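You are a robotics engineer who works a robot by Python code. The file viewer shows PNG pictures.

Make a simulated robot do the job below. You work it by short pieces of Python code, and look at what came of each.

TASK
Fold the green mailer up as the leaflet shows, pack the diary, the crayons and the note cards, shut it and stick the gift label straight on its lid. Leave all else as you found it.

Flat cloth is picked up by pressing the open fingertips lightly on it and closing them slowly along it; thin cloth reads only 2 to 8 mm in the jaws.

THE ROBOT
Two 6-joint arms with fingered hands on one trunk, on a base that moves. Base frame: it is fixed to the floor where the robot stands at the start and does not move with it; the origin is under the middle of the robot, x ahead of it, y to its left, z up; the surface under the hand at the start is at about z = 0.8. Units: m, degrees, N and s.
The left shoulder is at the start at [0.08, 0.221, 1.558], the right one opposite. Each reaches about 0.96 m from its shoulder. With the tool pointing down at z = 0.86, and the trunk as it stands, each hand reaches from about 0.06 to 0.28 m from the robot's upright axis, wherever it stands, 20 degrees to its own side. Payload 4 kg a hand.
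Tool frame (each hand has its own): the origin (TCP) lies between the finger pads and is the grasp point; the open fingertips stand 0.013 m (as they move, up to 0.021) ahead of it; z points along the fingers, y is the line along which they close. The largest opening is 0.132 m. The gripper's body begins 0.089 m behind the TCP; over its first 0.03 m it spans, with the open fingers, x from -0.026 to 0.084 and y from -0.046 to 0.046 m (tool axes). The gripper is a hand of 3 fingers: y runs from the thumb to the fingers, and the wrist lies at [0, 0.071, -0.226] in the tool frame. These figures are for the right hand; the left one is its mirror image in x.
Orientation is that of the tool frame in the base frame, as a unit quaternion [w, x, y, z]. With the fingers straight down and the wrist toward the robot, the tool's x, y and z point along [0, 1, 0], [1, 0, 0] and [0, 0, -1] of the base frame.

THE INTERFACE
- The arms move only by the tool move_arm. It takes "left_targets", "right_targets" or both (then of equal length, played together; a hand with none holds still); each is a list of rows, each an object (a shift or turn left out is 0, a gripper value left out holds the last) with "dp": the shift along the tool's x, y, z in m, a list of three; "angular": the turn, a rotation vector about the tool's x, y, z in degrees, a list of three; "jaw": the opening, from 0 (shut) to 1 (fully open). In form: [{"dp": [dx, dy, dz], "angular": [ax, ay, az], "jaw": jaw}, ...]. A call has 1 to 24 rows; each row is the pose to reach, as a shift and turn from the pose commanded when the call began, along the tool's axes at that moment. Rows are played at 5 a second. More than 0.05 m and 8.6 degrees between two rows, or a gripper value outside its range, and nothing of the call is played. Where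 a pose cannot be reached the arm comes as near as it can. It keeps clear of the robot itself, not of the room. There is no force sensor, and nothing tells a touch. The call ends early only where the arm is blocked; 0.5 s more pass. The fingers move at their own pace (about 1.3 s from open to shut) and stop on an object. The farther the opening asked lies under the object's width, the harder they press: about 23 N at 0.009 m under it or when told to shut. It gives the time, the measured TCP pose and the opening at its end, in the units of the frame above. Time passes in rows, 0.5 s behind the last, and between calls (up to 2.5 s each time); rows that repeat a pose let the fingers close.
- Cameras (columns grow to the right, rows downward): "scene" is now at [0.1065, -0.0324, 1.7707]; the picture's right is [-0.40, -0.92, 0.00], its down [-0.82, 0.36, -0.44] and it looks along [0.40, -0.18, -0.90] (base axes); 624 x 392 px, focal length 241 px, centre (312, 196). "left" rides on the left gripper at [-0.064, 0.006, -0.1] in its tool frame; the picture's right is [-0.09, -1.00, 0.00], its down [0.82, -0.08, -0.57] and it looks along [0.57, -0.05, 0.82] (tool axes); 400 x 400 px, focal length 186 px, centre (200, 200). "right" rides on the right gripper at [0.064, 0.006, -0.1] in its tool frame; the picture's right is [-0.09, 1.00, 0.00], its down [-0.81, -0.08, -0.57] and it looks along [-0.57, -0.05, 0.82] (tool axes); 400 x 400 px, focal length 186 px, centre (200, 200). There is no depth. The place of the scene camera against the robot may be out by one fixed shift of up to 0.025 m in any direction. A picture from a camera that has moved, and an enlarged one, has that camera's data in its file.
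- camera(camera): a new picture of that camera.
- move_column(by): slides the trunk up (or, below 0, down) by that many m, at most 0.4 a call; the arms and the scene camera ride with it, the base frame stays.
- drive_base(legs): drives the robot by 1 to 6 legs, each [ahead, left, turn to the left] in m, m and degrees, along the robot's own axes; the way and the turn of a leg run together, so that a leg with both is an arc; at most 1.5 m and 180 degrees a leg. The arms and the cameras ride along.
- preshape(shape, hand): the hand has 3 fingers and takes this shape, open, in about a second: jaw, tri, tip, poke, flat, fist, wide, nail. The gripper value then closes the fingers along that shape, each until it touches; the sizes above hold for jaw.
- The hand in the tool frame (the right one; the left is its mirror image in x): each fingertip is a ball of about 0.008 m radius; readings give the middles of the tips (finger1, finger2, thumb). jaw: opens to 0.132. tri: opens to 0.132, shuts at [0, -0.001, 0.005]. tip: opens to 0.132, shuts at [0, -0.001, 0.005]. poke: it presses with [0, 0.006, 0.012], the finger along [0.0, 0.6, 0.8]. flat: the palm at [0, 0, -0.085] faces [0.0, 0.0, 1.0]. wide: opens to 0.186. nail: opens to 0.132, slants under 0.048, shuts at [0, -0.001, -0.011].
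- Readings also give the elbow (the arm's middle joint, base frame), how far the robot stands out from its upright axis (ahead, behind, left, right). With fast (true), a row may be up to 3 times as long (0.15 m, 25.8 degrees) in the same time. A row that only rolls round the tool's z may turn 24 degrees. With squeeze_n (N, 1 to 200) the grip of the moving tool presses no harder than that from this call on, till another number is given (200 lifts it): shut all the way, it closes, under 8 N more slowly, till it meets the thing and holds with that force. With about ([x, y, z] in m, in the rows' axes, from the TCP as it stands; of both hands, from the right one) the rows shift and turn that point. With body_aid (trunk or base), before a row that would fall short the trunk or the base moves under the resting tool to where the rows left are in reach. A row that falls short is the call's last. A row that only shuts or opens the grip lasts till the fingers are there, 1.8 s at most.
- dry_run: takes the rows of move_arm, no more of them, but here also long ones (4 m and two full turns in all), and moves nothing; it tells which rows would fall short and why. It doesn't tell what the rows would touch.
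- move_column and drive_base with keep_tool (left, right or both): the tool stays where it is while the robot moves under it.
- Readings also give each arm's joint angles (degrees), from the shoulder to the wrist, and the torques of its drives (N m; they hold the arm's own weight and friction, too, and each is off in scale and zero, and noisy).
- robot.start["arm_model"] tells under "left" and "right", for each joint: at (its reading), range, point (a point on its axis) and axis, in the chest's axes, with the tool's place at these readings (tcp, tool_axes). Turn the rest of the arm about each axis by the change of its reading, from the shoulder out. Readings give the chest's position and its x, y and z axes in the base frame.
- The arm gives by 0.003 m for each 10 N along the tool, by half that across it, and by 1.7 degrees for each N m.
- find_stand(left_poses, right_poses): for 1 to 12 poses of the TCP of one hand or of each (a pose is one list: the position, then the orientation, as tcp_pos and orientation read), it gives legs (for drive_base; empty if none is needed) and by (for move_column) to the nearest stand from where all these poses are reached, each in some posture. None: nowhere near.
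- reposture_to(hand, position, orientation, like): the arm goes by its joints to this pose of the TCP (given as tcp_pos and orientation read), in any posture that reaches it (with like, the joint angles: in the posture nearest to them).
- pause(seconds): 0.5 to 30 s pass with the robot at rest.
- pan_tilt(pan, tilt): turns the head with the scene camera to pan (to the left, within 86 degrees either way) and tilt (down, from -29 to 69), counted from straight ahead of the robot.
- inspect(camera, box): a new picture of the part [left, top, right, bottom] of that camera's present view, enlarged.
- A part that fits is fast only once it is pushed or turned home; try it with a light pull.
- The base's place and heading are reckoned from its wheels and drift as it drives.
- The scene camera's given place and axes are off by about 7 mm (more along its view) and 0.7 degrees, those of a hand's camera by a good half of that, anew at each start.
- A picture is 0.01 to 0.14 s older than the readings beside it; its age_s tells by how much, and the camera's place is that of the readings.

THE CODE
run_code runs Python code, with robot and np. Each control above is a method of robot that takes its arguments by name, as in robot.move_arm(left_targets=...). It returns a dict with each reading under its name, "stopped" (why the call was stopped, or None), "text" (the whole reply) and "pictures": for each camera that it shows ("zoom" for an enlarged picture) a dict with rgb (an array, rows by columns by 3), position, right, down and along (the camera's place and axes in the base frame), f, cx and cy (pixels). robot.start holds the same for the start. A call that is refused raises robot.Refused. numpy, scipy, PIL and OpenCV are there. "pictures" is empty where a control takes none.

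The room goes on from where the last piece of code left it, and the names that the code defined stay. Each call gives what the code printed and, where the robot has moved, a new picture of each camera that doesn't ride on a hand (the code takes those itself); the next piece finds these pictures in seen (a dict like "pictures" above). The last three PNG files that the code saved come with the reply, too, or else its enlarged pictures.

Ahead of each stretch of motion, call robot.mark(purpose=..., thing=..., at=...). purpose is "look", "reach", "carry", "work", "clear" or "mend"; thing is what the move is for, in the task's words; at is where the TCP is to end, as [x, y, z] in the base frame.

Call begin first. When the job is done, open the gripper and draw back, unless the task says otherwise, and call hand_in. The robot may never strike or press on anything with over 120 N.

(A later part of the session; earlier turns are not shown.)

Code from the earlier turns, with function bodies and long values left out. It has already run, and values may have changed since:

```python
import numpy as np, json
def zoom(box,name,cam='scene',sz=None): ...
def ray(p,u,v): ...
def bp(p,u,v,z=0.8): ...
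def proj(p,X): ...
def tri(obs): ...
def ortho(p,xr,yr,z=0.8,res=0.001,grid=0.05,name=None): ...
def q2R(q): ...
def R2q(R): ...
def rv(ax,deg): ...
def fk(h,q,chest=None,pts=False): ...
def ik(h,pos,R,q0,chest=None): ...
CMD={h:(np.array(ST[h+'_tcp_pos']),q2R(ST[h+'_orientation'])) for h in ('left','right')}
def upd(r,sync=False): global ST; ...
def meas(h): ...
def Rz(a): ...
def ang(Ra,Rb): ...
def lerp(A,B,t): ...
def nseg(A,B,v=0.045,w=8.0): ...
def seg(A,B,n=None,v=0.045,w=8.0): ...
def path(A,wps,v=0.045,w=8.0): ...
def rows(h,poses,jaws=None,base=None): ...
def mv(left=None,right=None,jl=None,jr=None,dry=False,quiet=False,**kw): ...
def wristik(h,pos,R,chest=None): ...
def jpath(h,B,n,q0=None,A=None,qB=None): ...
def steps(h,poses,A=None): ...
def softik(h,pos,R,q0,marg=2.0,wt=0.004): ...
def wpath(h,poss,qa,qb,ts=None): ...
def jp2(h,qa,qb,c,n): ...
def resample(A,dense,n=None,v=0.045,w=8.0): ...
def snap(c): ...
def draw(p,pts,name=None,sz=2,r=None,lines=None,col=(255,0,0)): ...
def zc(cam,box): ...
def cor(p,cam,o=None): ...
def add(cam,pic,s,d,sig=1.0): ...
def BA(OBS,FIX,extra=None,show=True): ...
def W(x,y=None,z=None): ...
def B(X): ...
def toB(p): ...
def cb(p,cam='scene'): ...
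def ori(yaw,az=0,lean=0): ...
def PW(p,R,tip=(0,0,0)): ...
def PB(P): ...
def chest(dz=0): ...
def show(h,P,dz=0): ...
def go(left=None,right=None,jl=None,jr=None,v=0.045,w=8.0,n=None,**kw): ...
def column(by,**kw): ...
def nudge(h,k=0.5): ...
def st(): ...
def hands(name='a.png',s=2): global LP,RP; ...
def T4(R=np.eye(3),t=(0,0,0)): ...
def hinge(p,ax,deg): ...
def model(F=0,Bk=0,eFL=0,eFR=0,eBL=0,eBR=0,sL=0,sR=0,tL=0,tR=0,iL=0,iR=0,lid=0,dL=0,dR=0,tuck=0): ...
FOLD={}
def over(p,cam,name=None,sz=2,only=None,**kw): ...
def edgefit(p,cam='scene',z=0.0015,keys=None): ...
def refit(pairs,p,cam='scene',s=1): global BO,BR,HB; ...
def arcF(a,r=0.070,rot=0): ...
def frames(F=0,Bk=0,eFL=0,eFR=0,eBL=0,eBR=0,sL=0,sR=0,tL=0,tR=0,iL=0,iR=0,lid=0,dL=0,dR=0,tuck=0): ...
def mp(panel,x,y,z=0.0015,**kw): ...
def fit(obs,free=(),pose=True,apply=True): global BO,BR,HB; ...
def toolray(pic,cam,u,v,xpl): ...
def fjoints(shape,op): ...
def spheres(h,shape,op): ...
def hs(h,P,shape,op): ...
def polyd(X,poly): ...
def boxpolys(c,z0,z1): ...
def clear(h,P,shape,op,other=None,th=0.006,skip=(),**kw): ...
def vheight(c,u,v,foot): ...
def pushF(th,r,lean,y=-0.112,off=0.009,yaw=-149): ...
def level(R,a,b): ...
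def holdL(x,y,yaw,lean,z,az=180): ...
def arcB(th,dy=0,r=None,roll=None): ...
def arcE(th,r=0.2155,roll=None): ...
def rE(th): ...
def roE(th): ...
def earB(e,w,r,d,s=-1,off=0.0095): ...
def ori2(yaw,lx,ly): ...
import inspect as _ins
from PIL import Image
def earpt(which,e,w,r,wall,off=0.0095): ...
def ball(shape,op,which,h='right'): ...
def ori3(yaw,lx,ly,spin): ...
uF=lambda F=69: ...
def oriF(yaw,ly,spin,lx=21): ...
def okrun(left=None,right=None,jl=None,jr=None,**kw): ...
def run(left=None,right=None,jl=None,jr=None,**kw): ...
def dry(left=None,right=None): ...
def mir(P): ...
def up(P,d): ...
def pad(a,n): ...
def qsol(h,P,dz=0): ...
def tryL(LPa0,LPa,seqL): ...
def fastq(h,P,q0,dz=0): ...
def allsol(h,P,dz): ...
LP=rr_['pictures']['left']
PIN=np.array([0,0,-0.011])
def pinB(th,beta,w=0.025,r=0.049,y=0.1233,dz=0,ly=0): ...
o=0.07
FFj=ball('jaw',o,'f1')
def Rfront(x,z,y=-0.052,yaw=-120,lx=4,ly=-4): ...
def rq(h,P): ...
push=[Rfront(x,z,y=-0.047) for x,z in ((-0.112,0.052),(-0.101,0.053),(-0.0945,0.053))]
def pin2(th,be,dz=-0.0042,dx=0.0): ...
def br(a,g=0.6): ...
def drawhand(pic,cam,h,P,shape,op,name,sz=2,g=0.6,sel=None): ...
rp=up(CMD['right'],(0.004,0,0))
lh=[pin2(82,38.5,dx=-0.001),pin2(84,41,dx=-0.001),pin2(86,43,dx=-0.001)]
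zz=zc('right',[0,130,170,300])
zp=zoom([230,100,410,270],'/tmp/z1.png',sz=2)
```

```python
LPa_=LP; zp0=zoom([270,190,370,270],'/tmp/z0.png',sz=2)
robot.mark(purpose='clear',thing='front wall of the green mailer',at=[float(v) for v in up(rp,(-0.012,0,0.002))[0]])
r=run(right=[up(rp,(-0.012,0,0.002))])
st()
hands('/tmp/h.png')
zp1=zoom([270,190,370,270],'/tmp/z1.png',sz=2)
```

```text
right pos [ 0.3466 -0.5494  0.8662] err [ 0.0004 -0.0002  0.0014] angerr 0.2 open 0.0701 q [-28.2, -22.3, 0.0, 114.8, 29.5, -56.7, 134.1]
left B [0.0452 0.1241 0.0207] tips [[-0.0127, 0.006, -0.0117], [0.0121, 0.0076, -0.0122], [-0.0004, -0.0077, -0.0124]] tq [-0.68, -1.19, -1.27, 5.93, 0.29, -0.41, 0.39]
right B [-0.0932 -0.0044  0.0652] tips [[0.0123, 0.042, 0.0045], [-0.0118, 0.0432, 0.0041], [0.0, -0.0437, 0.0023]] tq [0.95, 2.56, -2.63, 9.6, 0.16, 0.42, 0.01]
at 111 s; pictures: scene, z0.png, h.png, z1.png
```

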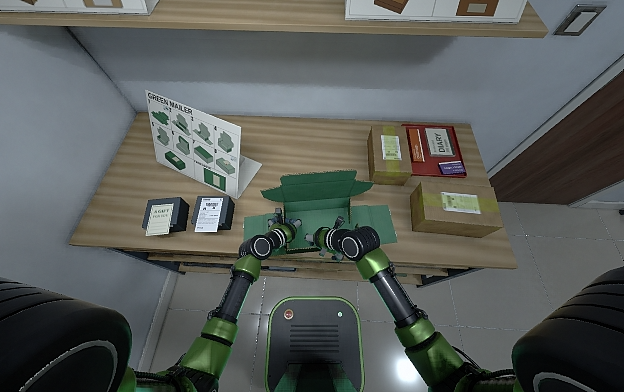

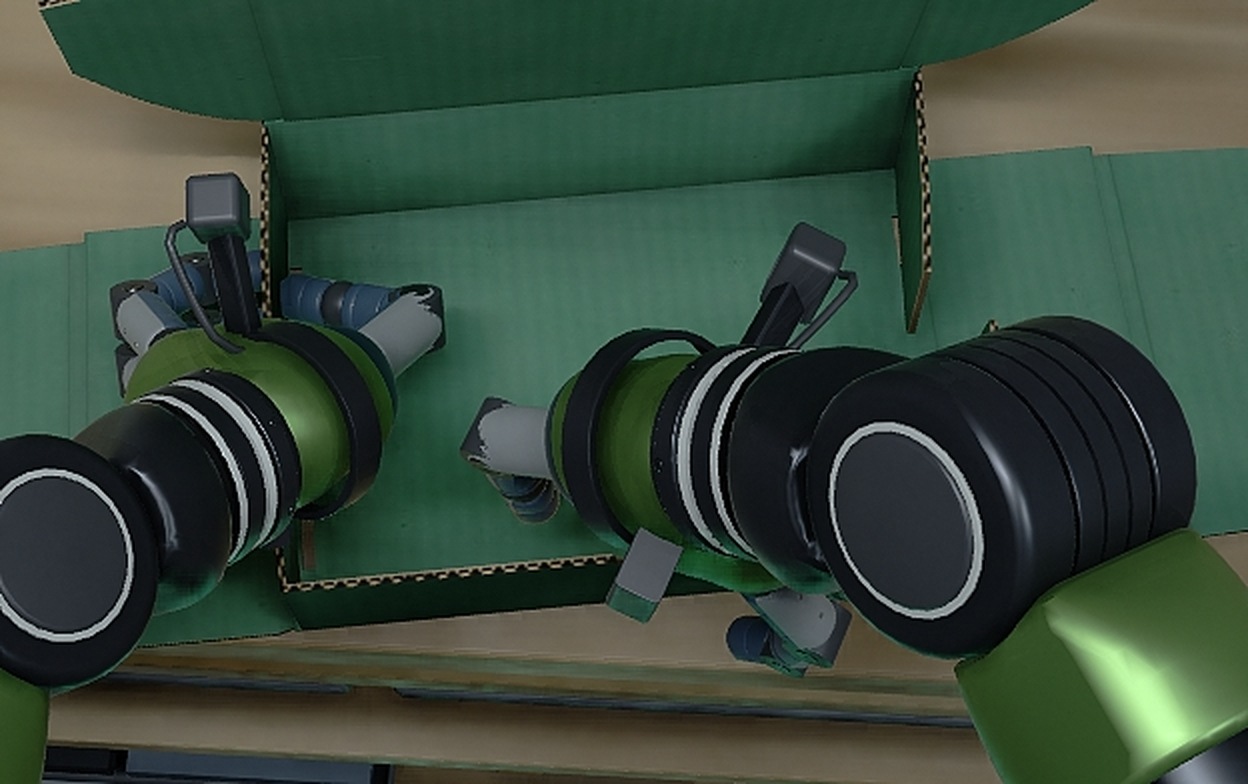

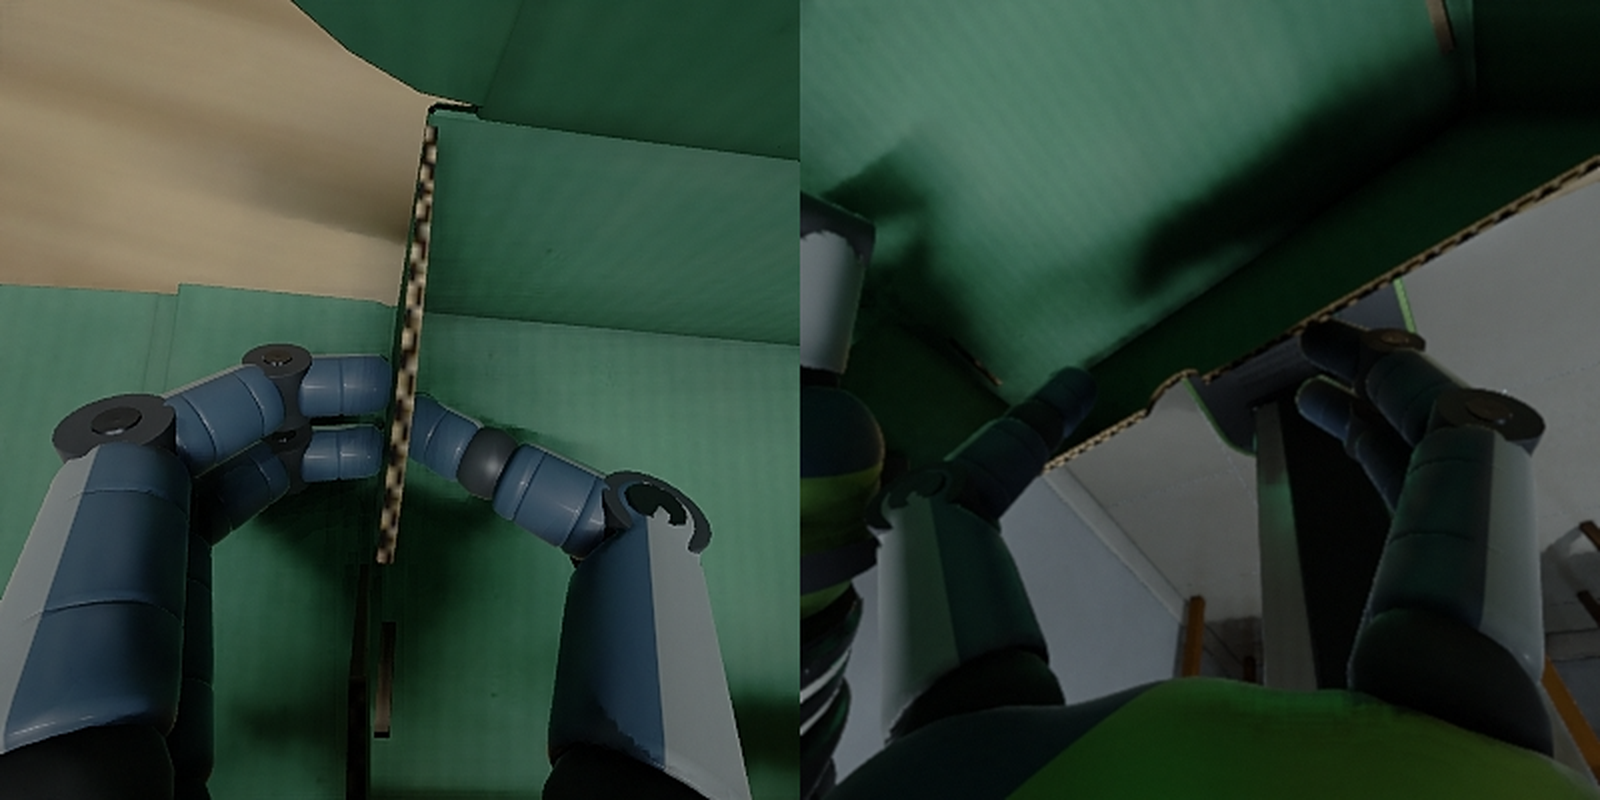

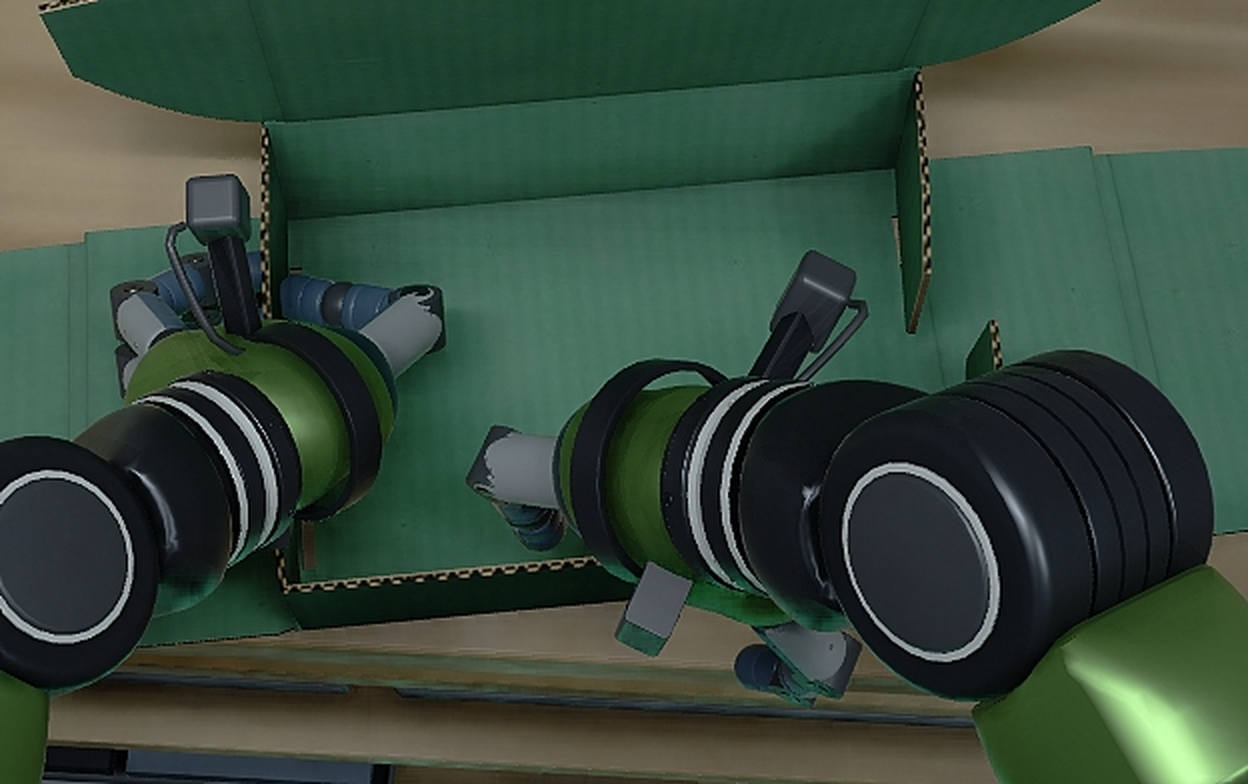

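```python
FOLD.update(Bk=85,F=88)
fit([(zp1,'scene',2,[('back',0.1567,0.1233,266,123),('back',0.1567,-0.1233,917,69),('base',0.0815,0.1225,288,219),('base',0.0815,-0.1225,896,168),('eBR',0.139,-0.2,926,272),('eBR',0.088,-0.2,911,331),('eFR',-0.139,-0.2,993,322),('sR',0.0825,-0.202,1091,147),('front',-0.1567,0.1233,284,586),('sL',0.0825,0.202,86,233),('dL',0.226,0.181,73,73)]),
     (LP,'left',2,[('back',0.1567,0.1233,432,111),('lid',0.1567,0.1145,479,117),('sL',0.0825,0.202,179,285),('base',-0.06,0.1195,382,736),('eBL',0.139,0.2,386,561)]),
     (RP,'right',2,[('base',-0.06,-0.1195,648,52),('base',-0.06,0.1195,199,383)])],free=('Bk','lid','F','eFR','eBR'))
over(zp1,'scene','/tmp/zo.png',sz=2)
OL=('left',meas('left'),'nail',0.002)
NM=np.array([0,0.021,-0.001])
for yaw,lx,ly in [(-90,0,-9),(-90,3,-9)]:
    P=PW((0,-0.290,-0.004),ori2(yaw,lx,ly),NM); print(rq('right',P),clear('right',P,'nail',0.033,th=0.01))
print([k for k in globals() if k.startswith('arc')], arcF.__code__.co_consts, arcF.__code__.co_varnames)
```

```text
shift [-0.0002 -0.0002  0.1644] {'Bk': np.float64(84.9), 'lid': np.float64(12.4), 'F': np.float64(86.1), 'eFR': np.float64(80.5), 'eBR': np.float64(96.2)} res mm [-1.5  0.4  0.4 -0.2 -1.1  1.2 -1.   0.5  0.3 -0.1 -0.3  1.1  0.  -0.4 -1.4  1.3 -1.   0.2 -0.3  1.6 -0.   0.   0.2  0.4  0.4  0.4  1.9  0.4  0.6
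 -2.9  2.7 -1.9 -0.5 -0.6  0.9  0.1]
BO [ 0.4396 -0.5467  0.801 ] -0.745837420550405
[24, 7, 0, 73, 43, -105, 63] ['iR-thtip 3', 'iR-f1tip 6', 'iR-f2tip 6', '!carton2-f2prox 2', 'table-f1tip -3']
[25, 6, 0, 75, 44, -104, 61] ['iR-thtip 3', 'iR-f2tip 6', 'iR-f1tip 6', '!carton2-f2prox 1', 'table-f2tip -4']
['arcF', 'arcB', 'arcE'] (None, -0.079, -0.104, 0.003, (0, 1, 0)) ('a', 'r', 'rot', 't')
at 111 s; pictures: zo.png
```

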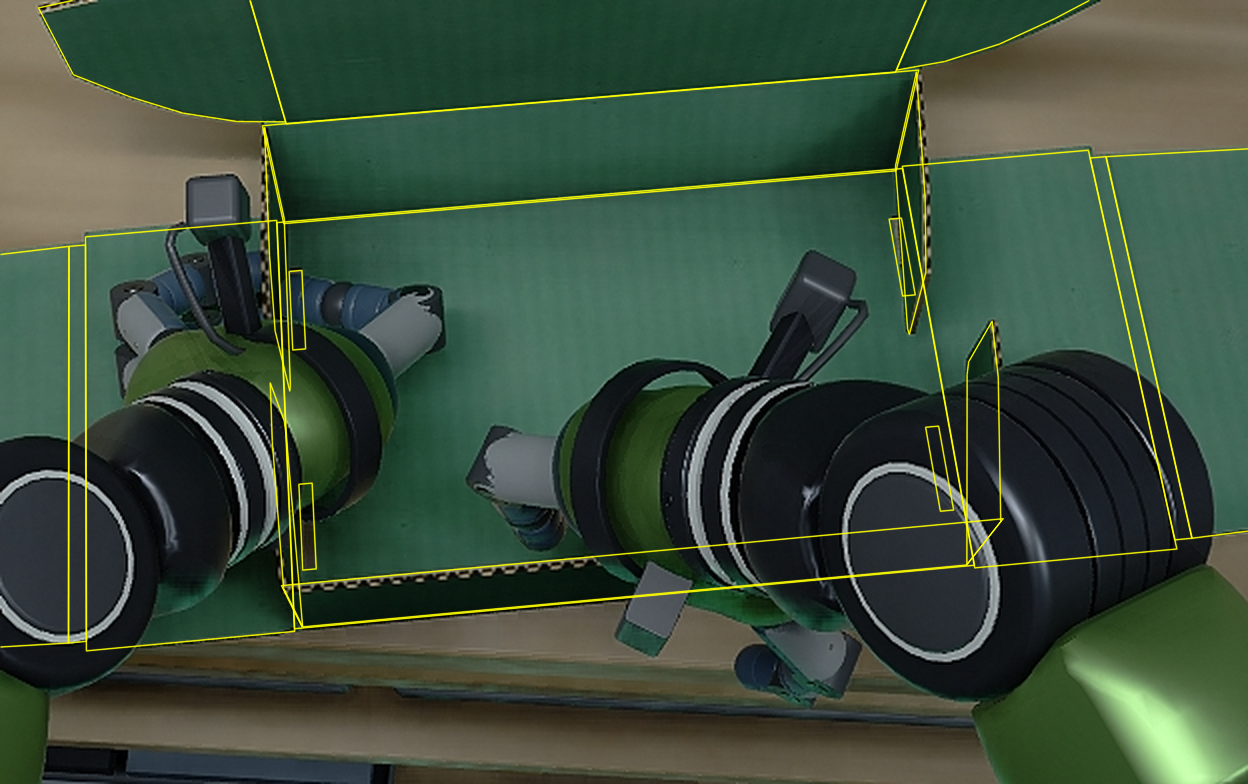

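```python
R0=CMD['right']
N1=PW((0.004,-0.268,0.075),ori2(-92,4,-6),NM); N2=PW((0.008,-0.2865,0.016),ori2(-90,0,-8),NM)
rw=[up(R0,(-0.002,-0.004,0.042)),PW((-0.055,-0.13,0.118),ori2(-106,6,-4)),PW((-0.015,-0.21,0.105),ori2(-96,5,-5)),N1,N2]
rr=path(R0,rw)
jr=[o/0.132]+list(np.linspace(o/0.132,0.25,4))[1:]; jr=pad(jr,len(rr))
for b,j in zip(rr,jr): print(PB(b)[0],clear('right',b,'jaw' if j>0.4 else 'nail',j*0.132,other=OL,th=0.01))
print(okrun(right=rr))
```

```text
[-0.0954 -0.0078  0.1058] []
[-0.0819 -0.0485  0.1098] []
[-0.0685 -0.0893  0.1139] []
[-0.055 -0.13   0.118] []
[-0.0417 -0.1567  0.1137] []
[-0.0283 -0.1833  0.1093] []
[-0.015 -0.21   0.105] []
[-0.0052 -0.2285  0.0906] []
[ 0.0046 -0.247   0.0762] []
[ 0.0063 -0.2563  0.0471] ['!carton2-f2prox 17']
[ 0.008  -0.2656  0.0179] ['!carton2-f2prox 8']
True
at 111 s; pictures: scene
```

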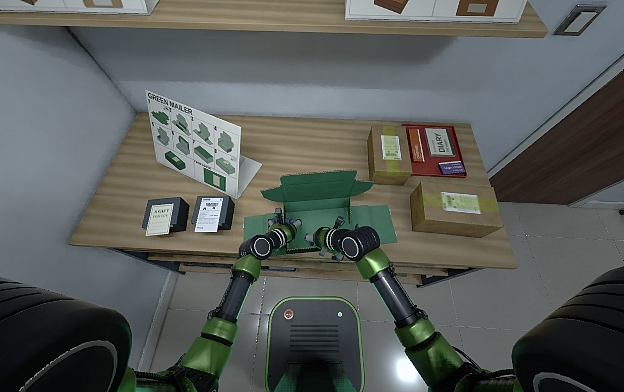

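```python
robot.mark(purpose='reach',thing='right side panel of the green mailer',at=[float(v) for v in N2[0]])
r=run(right=rr,jr=jr,squeeze_n=200)
st()
hands('/tmp/h.png')
over(RP,'right','/tmp/ro.png',sz=2)
zz=zc('right',[170,130,330,290]); Image.fromarray(br(zz['rgb'])).resize((900,900),Image.LANCZOS).save('/tmp/zz.png')
```

```text
right pos [ 0.4464 -0.8139  0.8207] err [ 0.0022 -0.0016  0.0018] angerr 0.2 open 0.0326 q [22.4, 6.7, 0.0, 78.8, 43.4, -107.0, 67.3]
left B [0.0457 0.124  0.0204] tips [[-0.0127, 0.006, -0.0117], [0.0121, 0.0076, -0.0122], [-0.0004, -0.0077, -0.0124]] tq [-0.78, -0.03, -1.04, 5.23, 0.08, -0.16, 0.48]
right B [ 0.0102 -0.2671  0.0197] tips [[0.0118, 0.0254, -0.0113], [-0.0126, 0.0251, -0.0114], [0.0002, -0.0246, -0.0133]] tq [0.52, 11.94, -2.71, 8.55, 0.26, -0.18, 0.03]
at 114 s; pictures: scene, h.png, ro.png, zz.png
```

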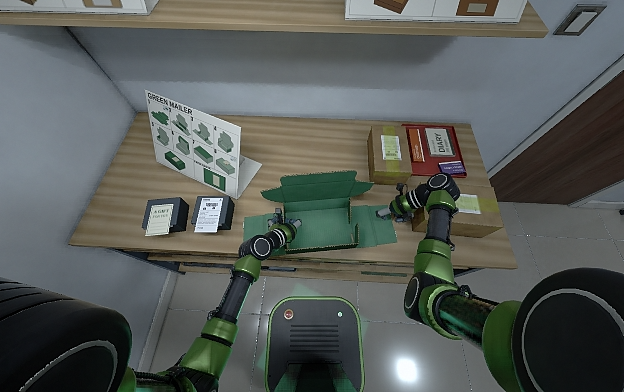

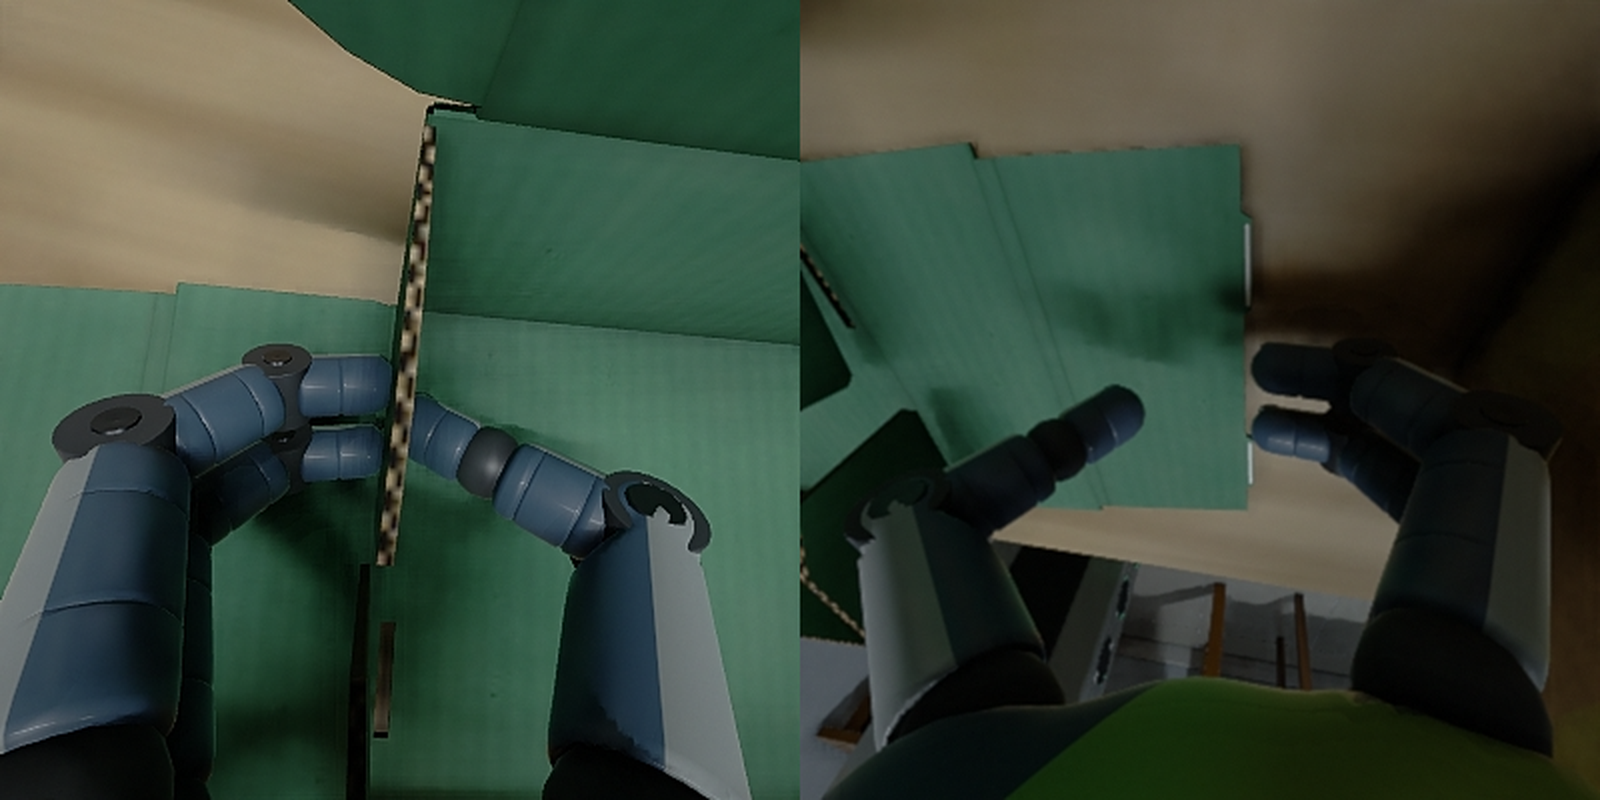

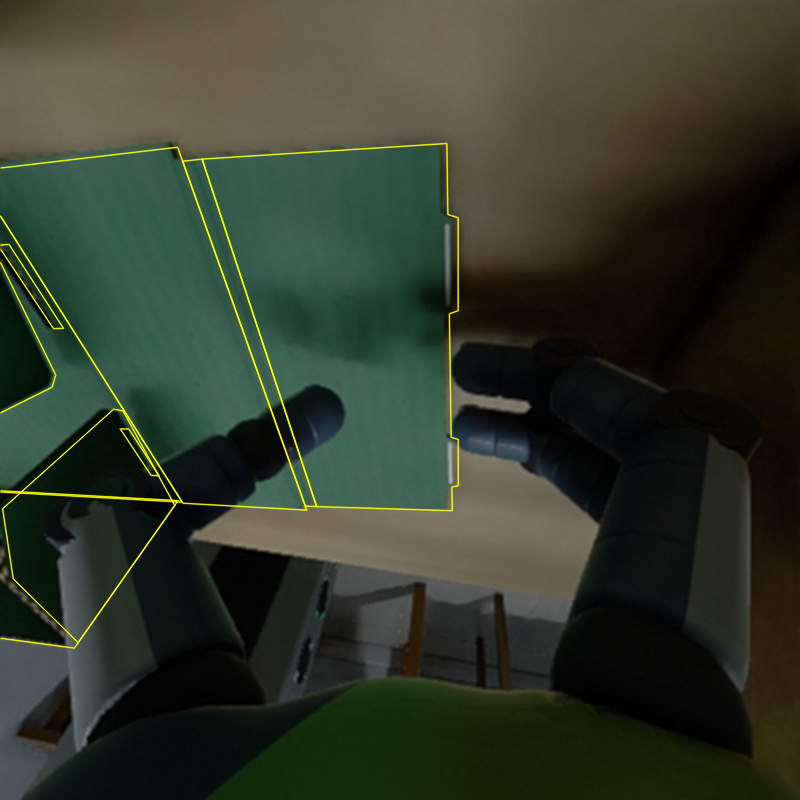

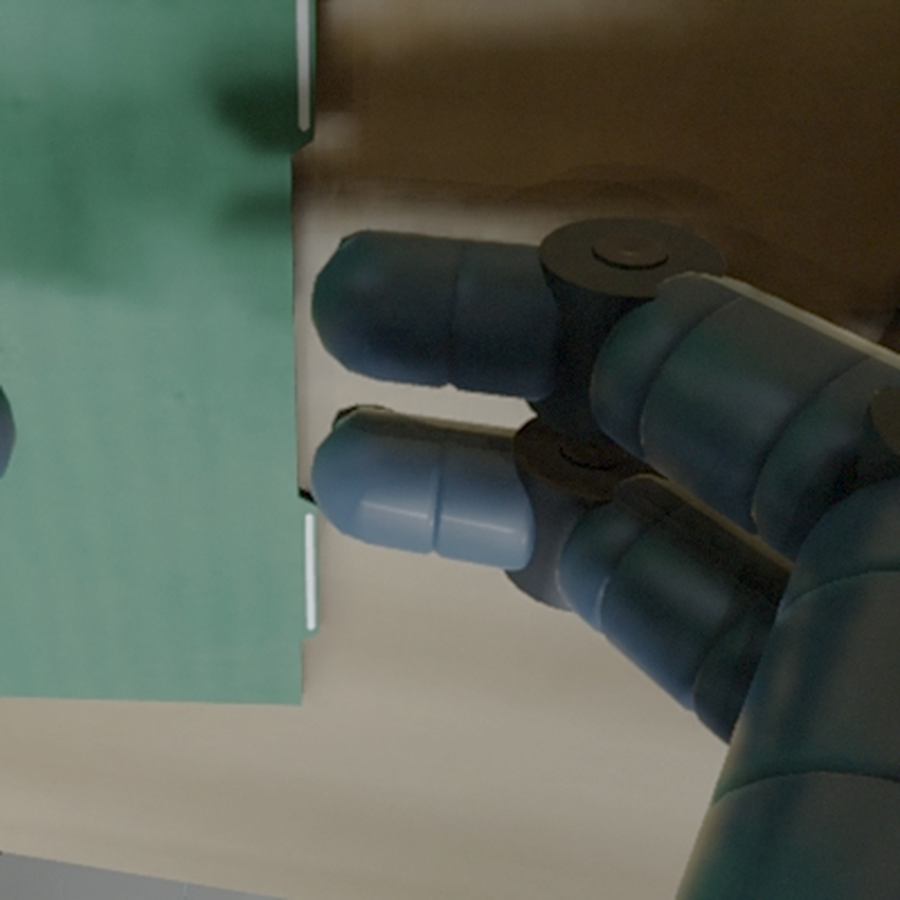

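```python
fit([(RP,'right',2,[('iR',0.0765,-0.281,440,145),('iR',-0.0765,-0.281,446,510),('sR',0.0825,-0.202,171,143),('sR',-0.0825,-0.202,302,508)])],free=())
def NP(y,z,ly=-8,x=0.003): return PW((x,y,z),ori2(-90,0,ly),NM)
pp=[NP(-0.2865,0.002),NP(-0.2850,-0.0055),NP(-0.280,-0.0055),NP(-0.2745,-0.0055)]
robot.mark(purpose='work',thing='lift the right side panel',at=[float(v) for v in pp[-1][0]])
r=run(right=pp)
st()
pm=PB(meas('right')); print(pm[0]+pm[1]@NM)
hands('/tmp/h.png')
over(RP,'right','/tmp/ro.png',sz=2)
zz=zc('right',[170,130,330,290]); Image.fromarray(br(zz['rgb'])).resize((900,900),Image.LANCZOS).save('/tmp/zz.png')
```

```text
shift [ 0.0021  0.0023 -0.4259] {} res mm [ 0.  -0.4  0.  -0.4  0.4  0.6 -0.4 -0. ]
BO [ 0.4418 -0.5444  0.801 ] -1.171775232244459
right pos [ 0.4414 -0.8042  0.8018] err [ 0.0018 -0.0062  0.0044] angerr 0.2 open 0.0345 q [21.3, 5.6, 0.0, 76.7, 43.0, -103.4, 66.1]
left B [0.0436 0.1207 0.0184] tips [[-0.0119, 0.0081, -0.0115], [0.0121, 0.0076, -0.0122], [-0.0004, -0.0077, -0.0124]] tq [-0.96, -0.54, -1.4, 6.66, 0.25, -0.43, 0.38]
right B [ 0.0049 -0.2598  0.0008] tips [[0.0126, 0.0265, -0.0115], [-0.0124, 0.0259, -0.0118], [0.0002, -0.0246, -0.0133]] tq [-0.61, 8.01, -2.86, 6.54, 1.11, -0.53, -0.02]
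[ 0.0049 -0.2807 -0.0011]
at 115 s; pictures: scene, h.png, ro.png, zz.png
```

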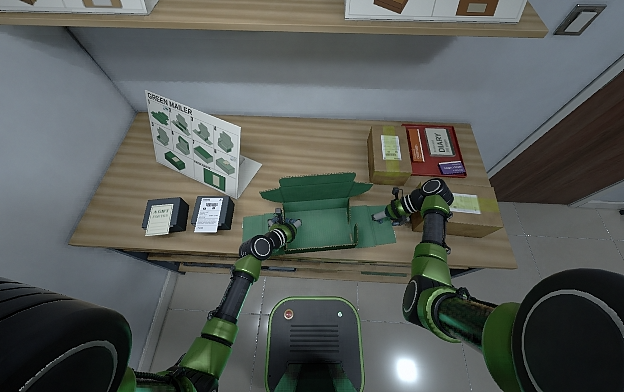

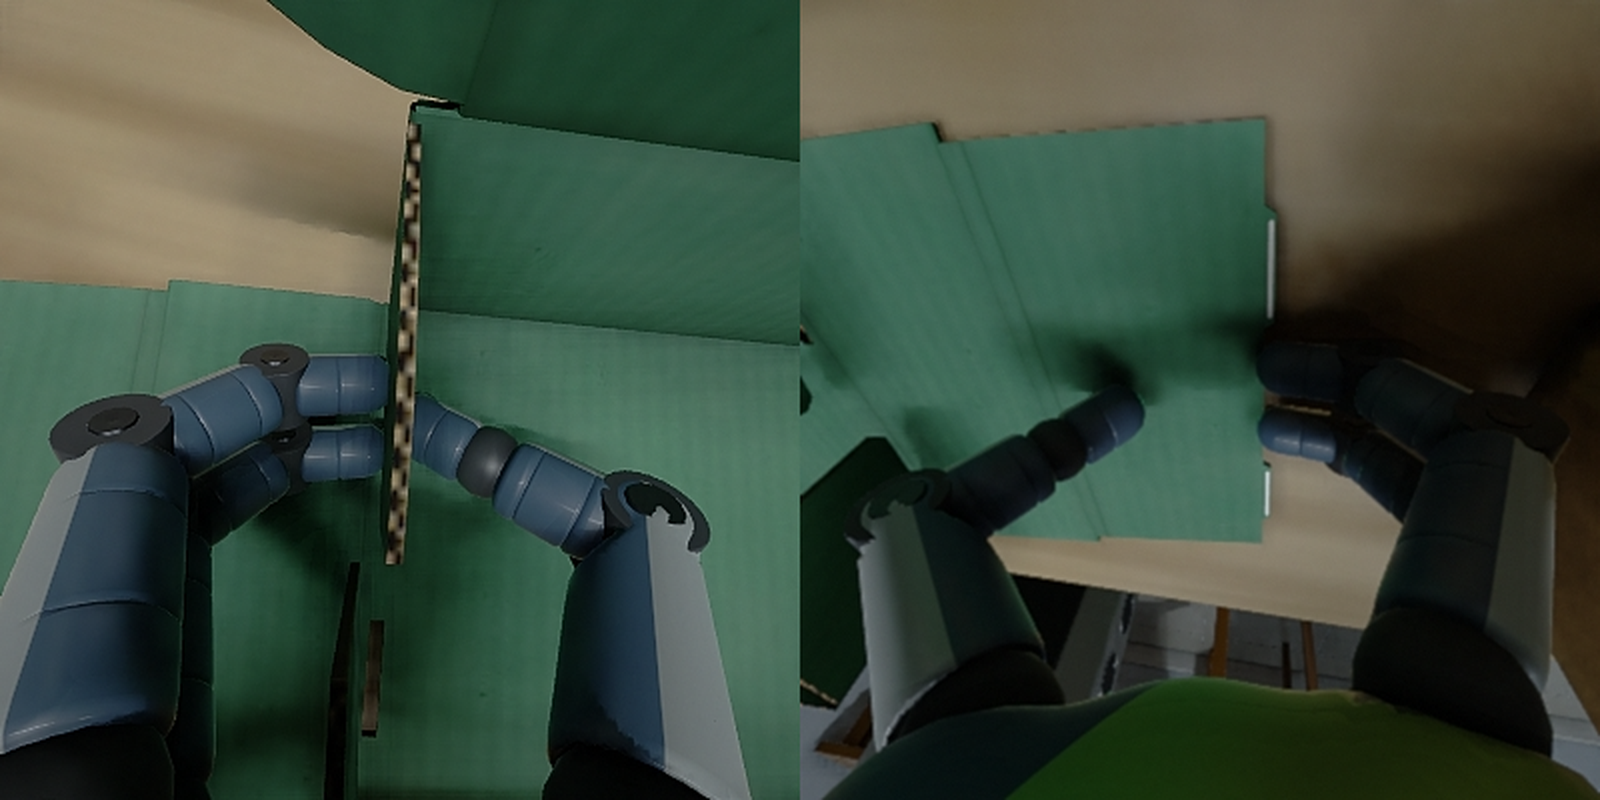

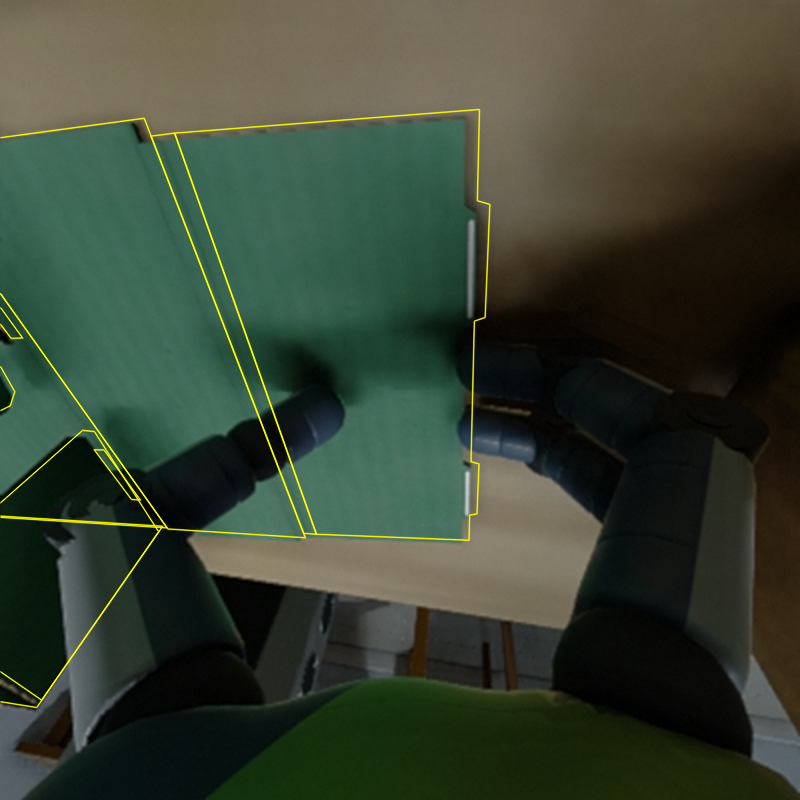

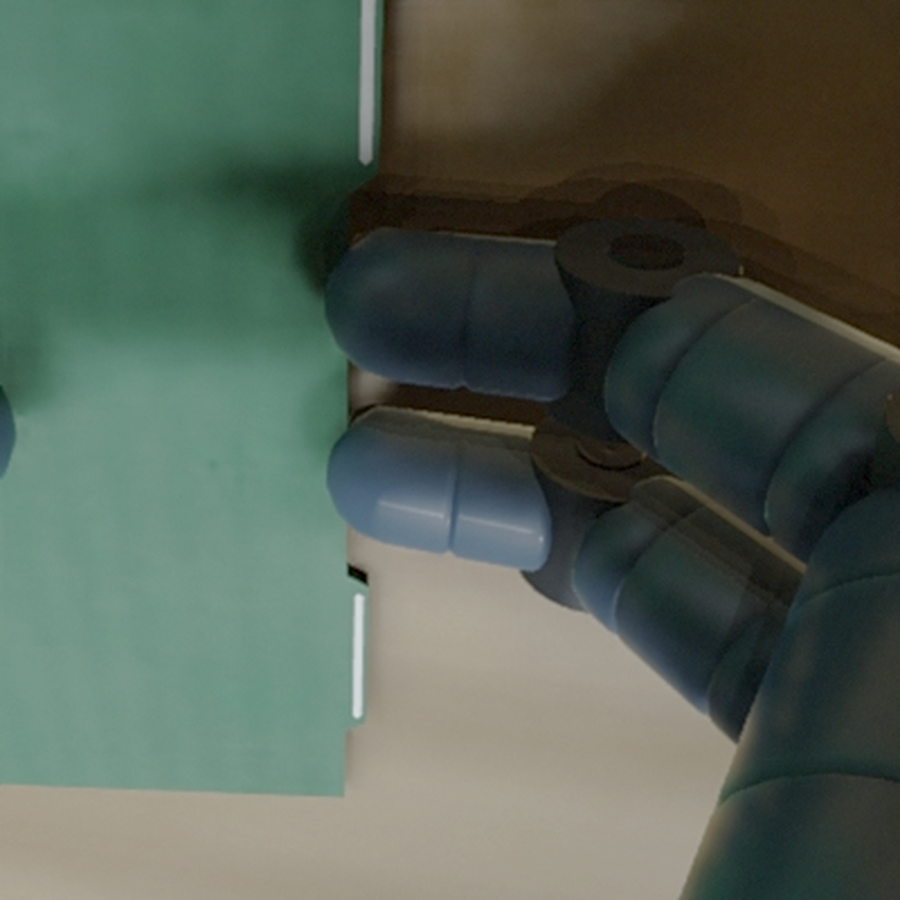

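```python
def arcS(T,rad,ly,yc=-0.2025):
    a=np.radians(T); return NP(yc-rad*np.cos(a),0.0+rad*np.sin(a),ly)
pp=[arcS(0,0.0730,-9),arcS(5,0.0722,-11),arcS(11,0.0716,-14),arcS(18,0.0712,-17),arcS(26,0.0710,-20)]
for P in pp: print([c for c in clear('right',P,'nail',0.033,th=0.0) if '!' in c])
r=run(right=pp)
st()
pm=PB(meas('right')); print(pm[0]+pm[1]@NM)
hands('/tmp/h.png')
zp=zoom([280,170,420,270],'/tmp/z1.png',sz=2)
```

```text
['!carton2-f2prox 19']
['!carton2-f2prox 18']
['!carton2-f2prox 18']
['!carton2-f2prox 18']
[]
right pos [ 0.4384 -0.7905  0.8395] err [-0.0014  0.0001  0.0011] angerr 0.4 open 0.0323 q [25.2, 7.1, 0.0, 77.4, 53.9, -112.5, 68.6]
left B [0.0427 0.1211 0.0182] tips [[-0.0117, 0.0094, -0.0105], [0.0119, 0.0078, -0.0115], [-0.0001, -0.0076, -0.0125]] tq [-0.6, 0.78, -1.12, 6.18, 0.47, -0.29, 0.22]
right B [ 0.0016 -0.2461  0.0385] tips [[0.0125, 0.0241, -0.0093], [-0.0122, 0.0235, -0.0111], [0.0002, -0.0246, -0.0133]] tq [1.31, 11.8, -2.51, 8.66, 0.44, -0.36, 0.05]
[ 0.0016 -0.2663  0.0324]
at 118 s; pictures: scene, h.png, z1.png
```

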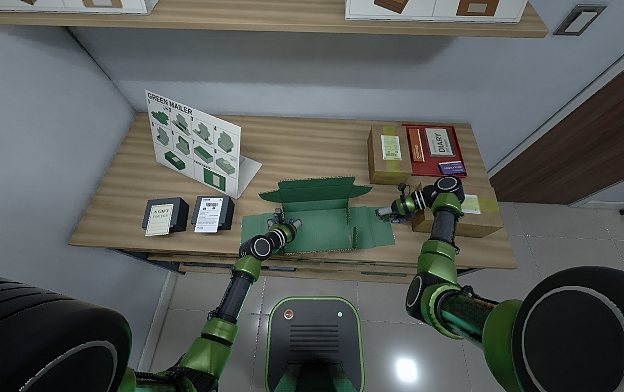

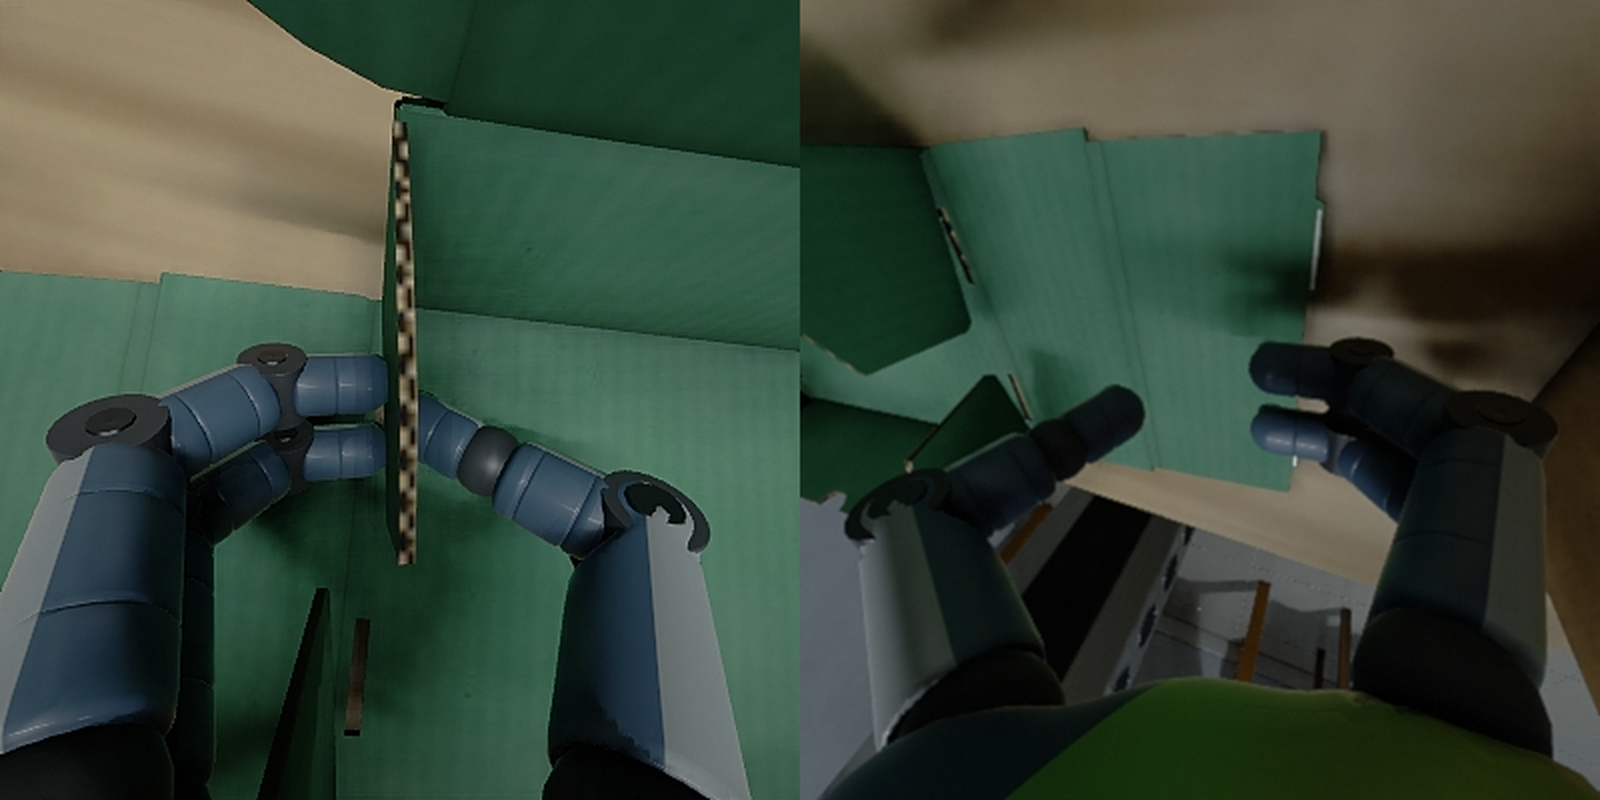

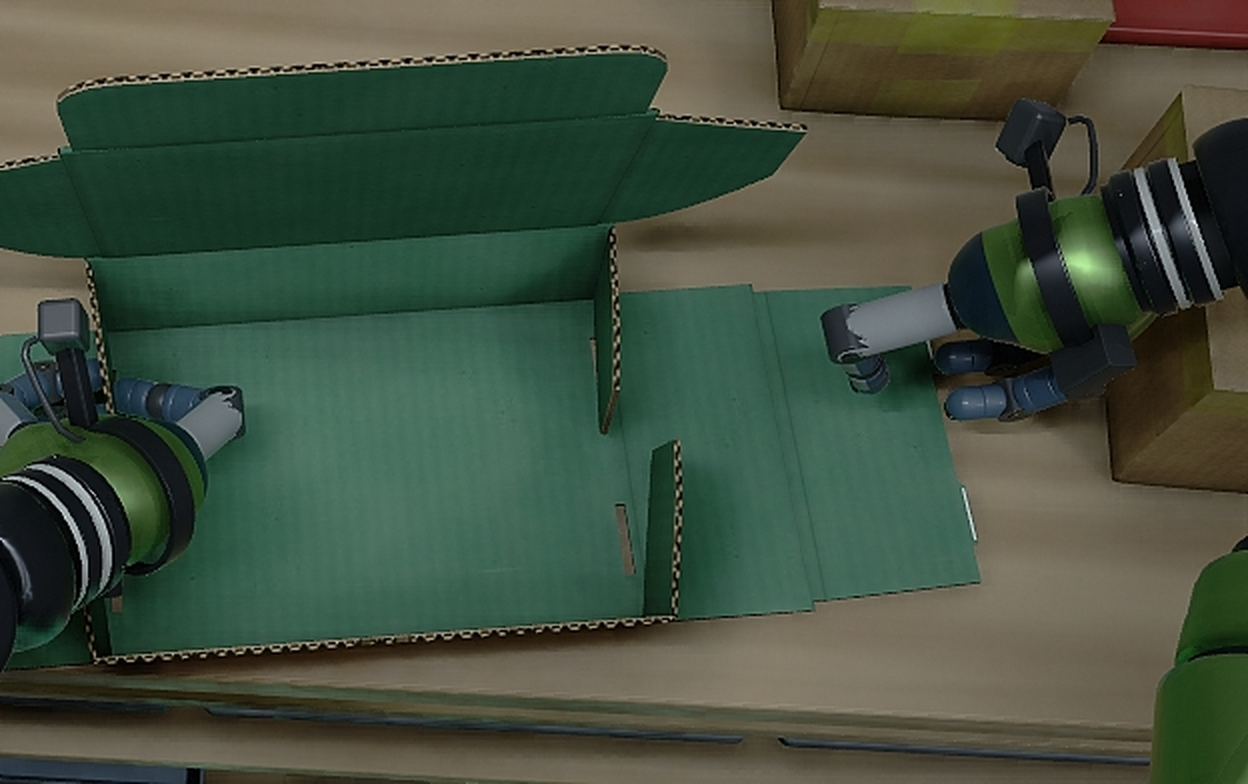

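```python
FOLD.update(Bk=88,F=77,eBL=97,eFL=82)
fit([(zp,'scene',2,[('back',0.1567,0.1233,90,260),('back',0.1567,-0.1233,611,226),('base',0.0815,0.1225,110,330),('base',0.0815,-0.1225,594,300),('eBR',0.139,-0.2,616,400),('eFR',-0.139,-0.2,678,442),('sR',0.0825,-0.202,752,285),('sR',-0.0825,-0.202,815,610),('iR',-0.0765,-0.281,980,582),('front',-0.1567,0.1233,95,661),('front',-0.1567,-0.1233,677,618),('dR',0.288,-0.181,805,130)]),
     (LP,'left',2,[('back',0.1567,0.1233,399,105),('lid',0.1567,0.1145,445,112),('sL',0.0825,0.202,162,273),('base',-0.06,0.1195,351,735),('eBL',0.139,0.2,407,563),('eFL',-0.088,0.2,322,590)]),
     (RP,'right',2,[('iR',0.0765,-0.281,521,132),('iR',-0.0765,-0.281,488,490),('sR',0.0825,-0.202,283,128)])],free=('Bk','lid','F','eFR','eBR','eBL','eFL'))
over(zp,'scene','/tmp/zo.png',sz=2)
over(LP,'left','/tmp/lo.png',sz=2)
for nm,P in (('meas',meas('left')),('cmd',CMD['left'])):
    pm=PB(P); print(nm,pm[0]+pm[1]@PIN); print(pm[1].round(3))
pm=PB(meas('right')); print(pm[0]+pm[1]@NM)
```

```text
shift [-0.003   0.0055 -0.662 ] {'Bk': np.float64(87.8), 'lid': np.float64(13.8), 'F': np.float64(74.9), 'eFR': np.float64(80.2), 'eBR': np.float64(95.9), 'eBL': np.float64(96.2), 'eFL': np.float64(82.6)} res mm [-2.2  1.3  1.   0.4 -2.7  2.  -0.6  0.1  0.1 -3.3 -0.   0.  -1.4  1.3 -1.1 -0.4 -1.   1.  -1.   0.6 -0.5  0.4  0.8 -0.1  0.6  1.6  1.3  1.6  2.5
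  1.2  2.3 -2.7 -0.  -1.  -0.1 -1.3  0.2 -0.8  0.6 -0.1  1.1  0.7]
BO [ 0.4389 -0.5388  0.801 ] -1.8338107645013748
meas [0.0369 0.116  0.0262]
[[-0.73  -0.013  0.683]
 [-0.012  1.     0.007]
 [-0.683 -0.003 -0.73 ]]
cmd [0.036  0.1172 0.0246]
[[-0.731 -0.016  0.682]
 [-0.012  1.     0.011]
 [-0.682  0.    -0.731]]
[ 0.0078 -0.2717  0.0324]
at 118 s; pictures: zo.png, lo.png
```

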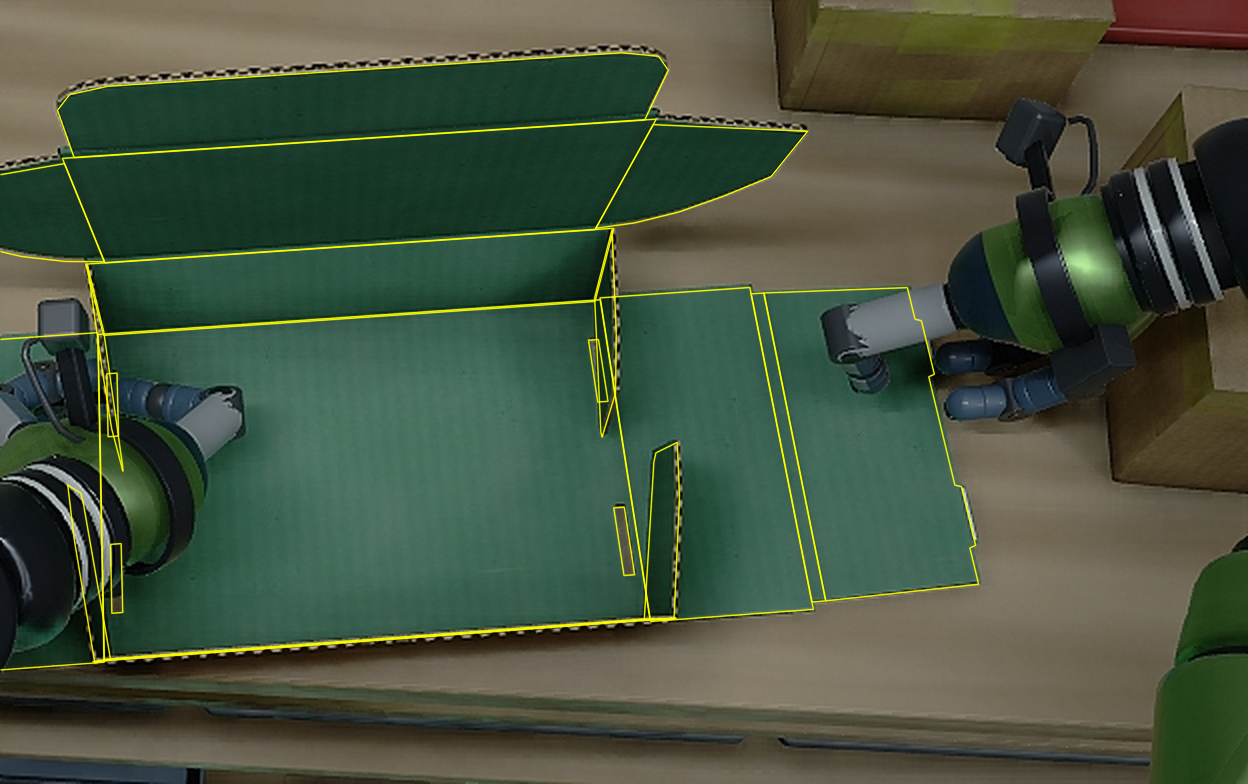

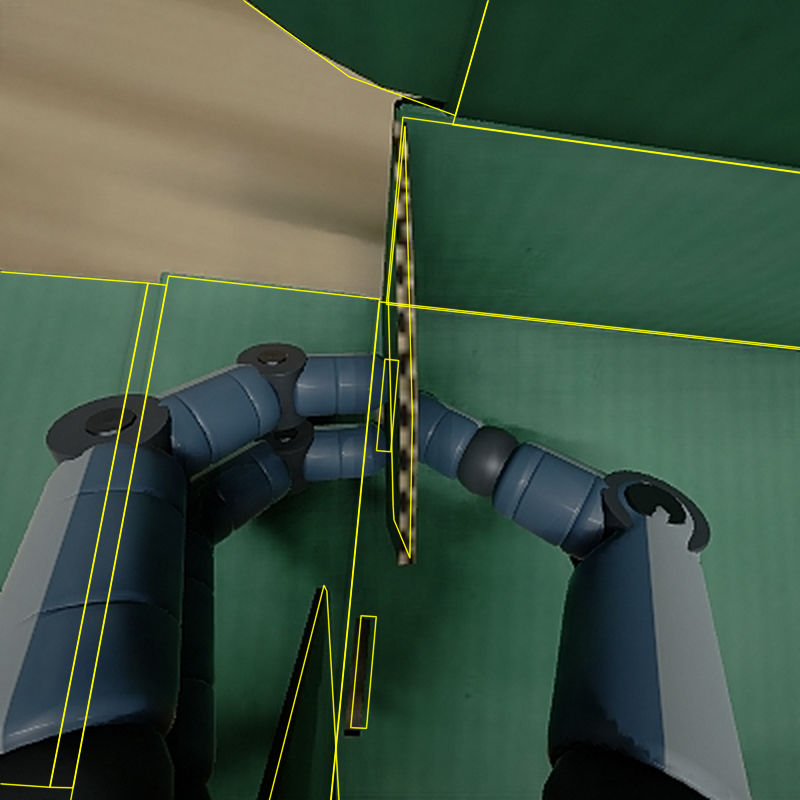

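```python
def pin3(th,be=None,dz=-0.002,y=0.1233,roll=0,dx=0):
    P=pinB(th,th-44.7 if be is None else be,w=0.0235,r=0.0455,y=y,dz=dz); p,R=PB(P)
    piv=np.array([0,0.126,0]); Q=rv([-1,0,0],roll)
    return PW(piv+Q@(p-piv)+np.array([dx,0,0]),Q@R)
lh=[pin3(84,y=0.118),pin3(79,y=0.121),pin3(78,y=0.1233,roll=2),pin3(78,roll=4),pin3(78,roll=6)]
print([ (PB(P)[0]+PB(P)[1]@PIN).round(4).tolist() for P in lh], (rv([-1,0,0],6)@np.array([0,-0.4,0])))
FFn=ball('nail',0.033,'ff')
def FP(y,z,ly,x=0.0,lx=0): return PW((x,y,z),ori2(-90,lx,ly),FFn)
rr=[FP(-0.285,0.040,-20),FP(-0.293,0.030,-19,lx=1),FP(-0.295,0.018,-18,lx=2),FP(-0.295,0.012,-18,lx=2),FP(-0.295,0.012,-18,lx=2)]
for P in rr: print(clear('right',P,'nail',0.033,th=0.006),rq('right',P))
print(okrun(left=lh,right=rr))
```

```text
[[0.0387, 0.118, 0.0271], [0.0413, 0.121, 0.0308], [0.0419, 0.1244, 0.0315], [0.0419, 0.1255, 0.0316], [0.0419, 0.1266, 0.0316]] [ 0.     -0.3978  0.0418]
['!carton2-f2prox 12'] [27, 7, 0, 76, 54, -113, 68]
['!carton2-f2prox 4'] [27, 8, 0, 75, 52, -112, 65]
['!carton2-f2prox 3'] [28, 7, 0, 73, 51, -110, 62]
['!carton2-f2prox 3', 'table-f2tip 3'] [28, 8, 0, 72, 51, -109, 61]
['!carton2-f2prox 3', 'table-f2tip 3'] [28, 8, 0, 72, 51, -109, 61]
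True
at 118 s; pictures: scene
```

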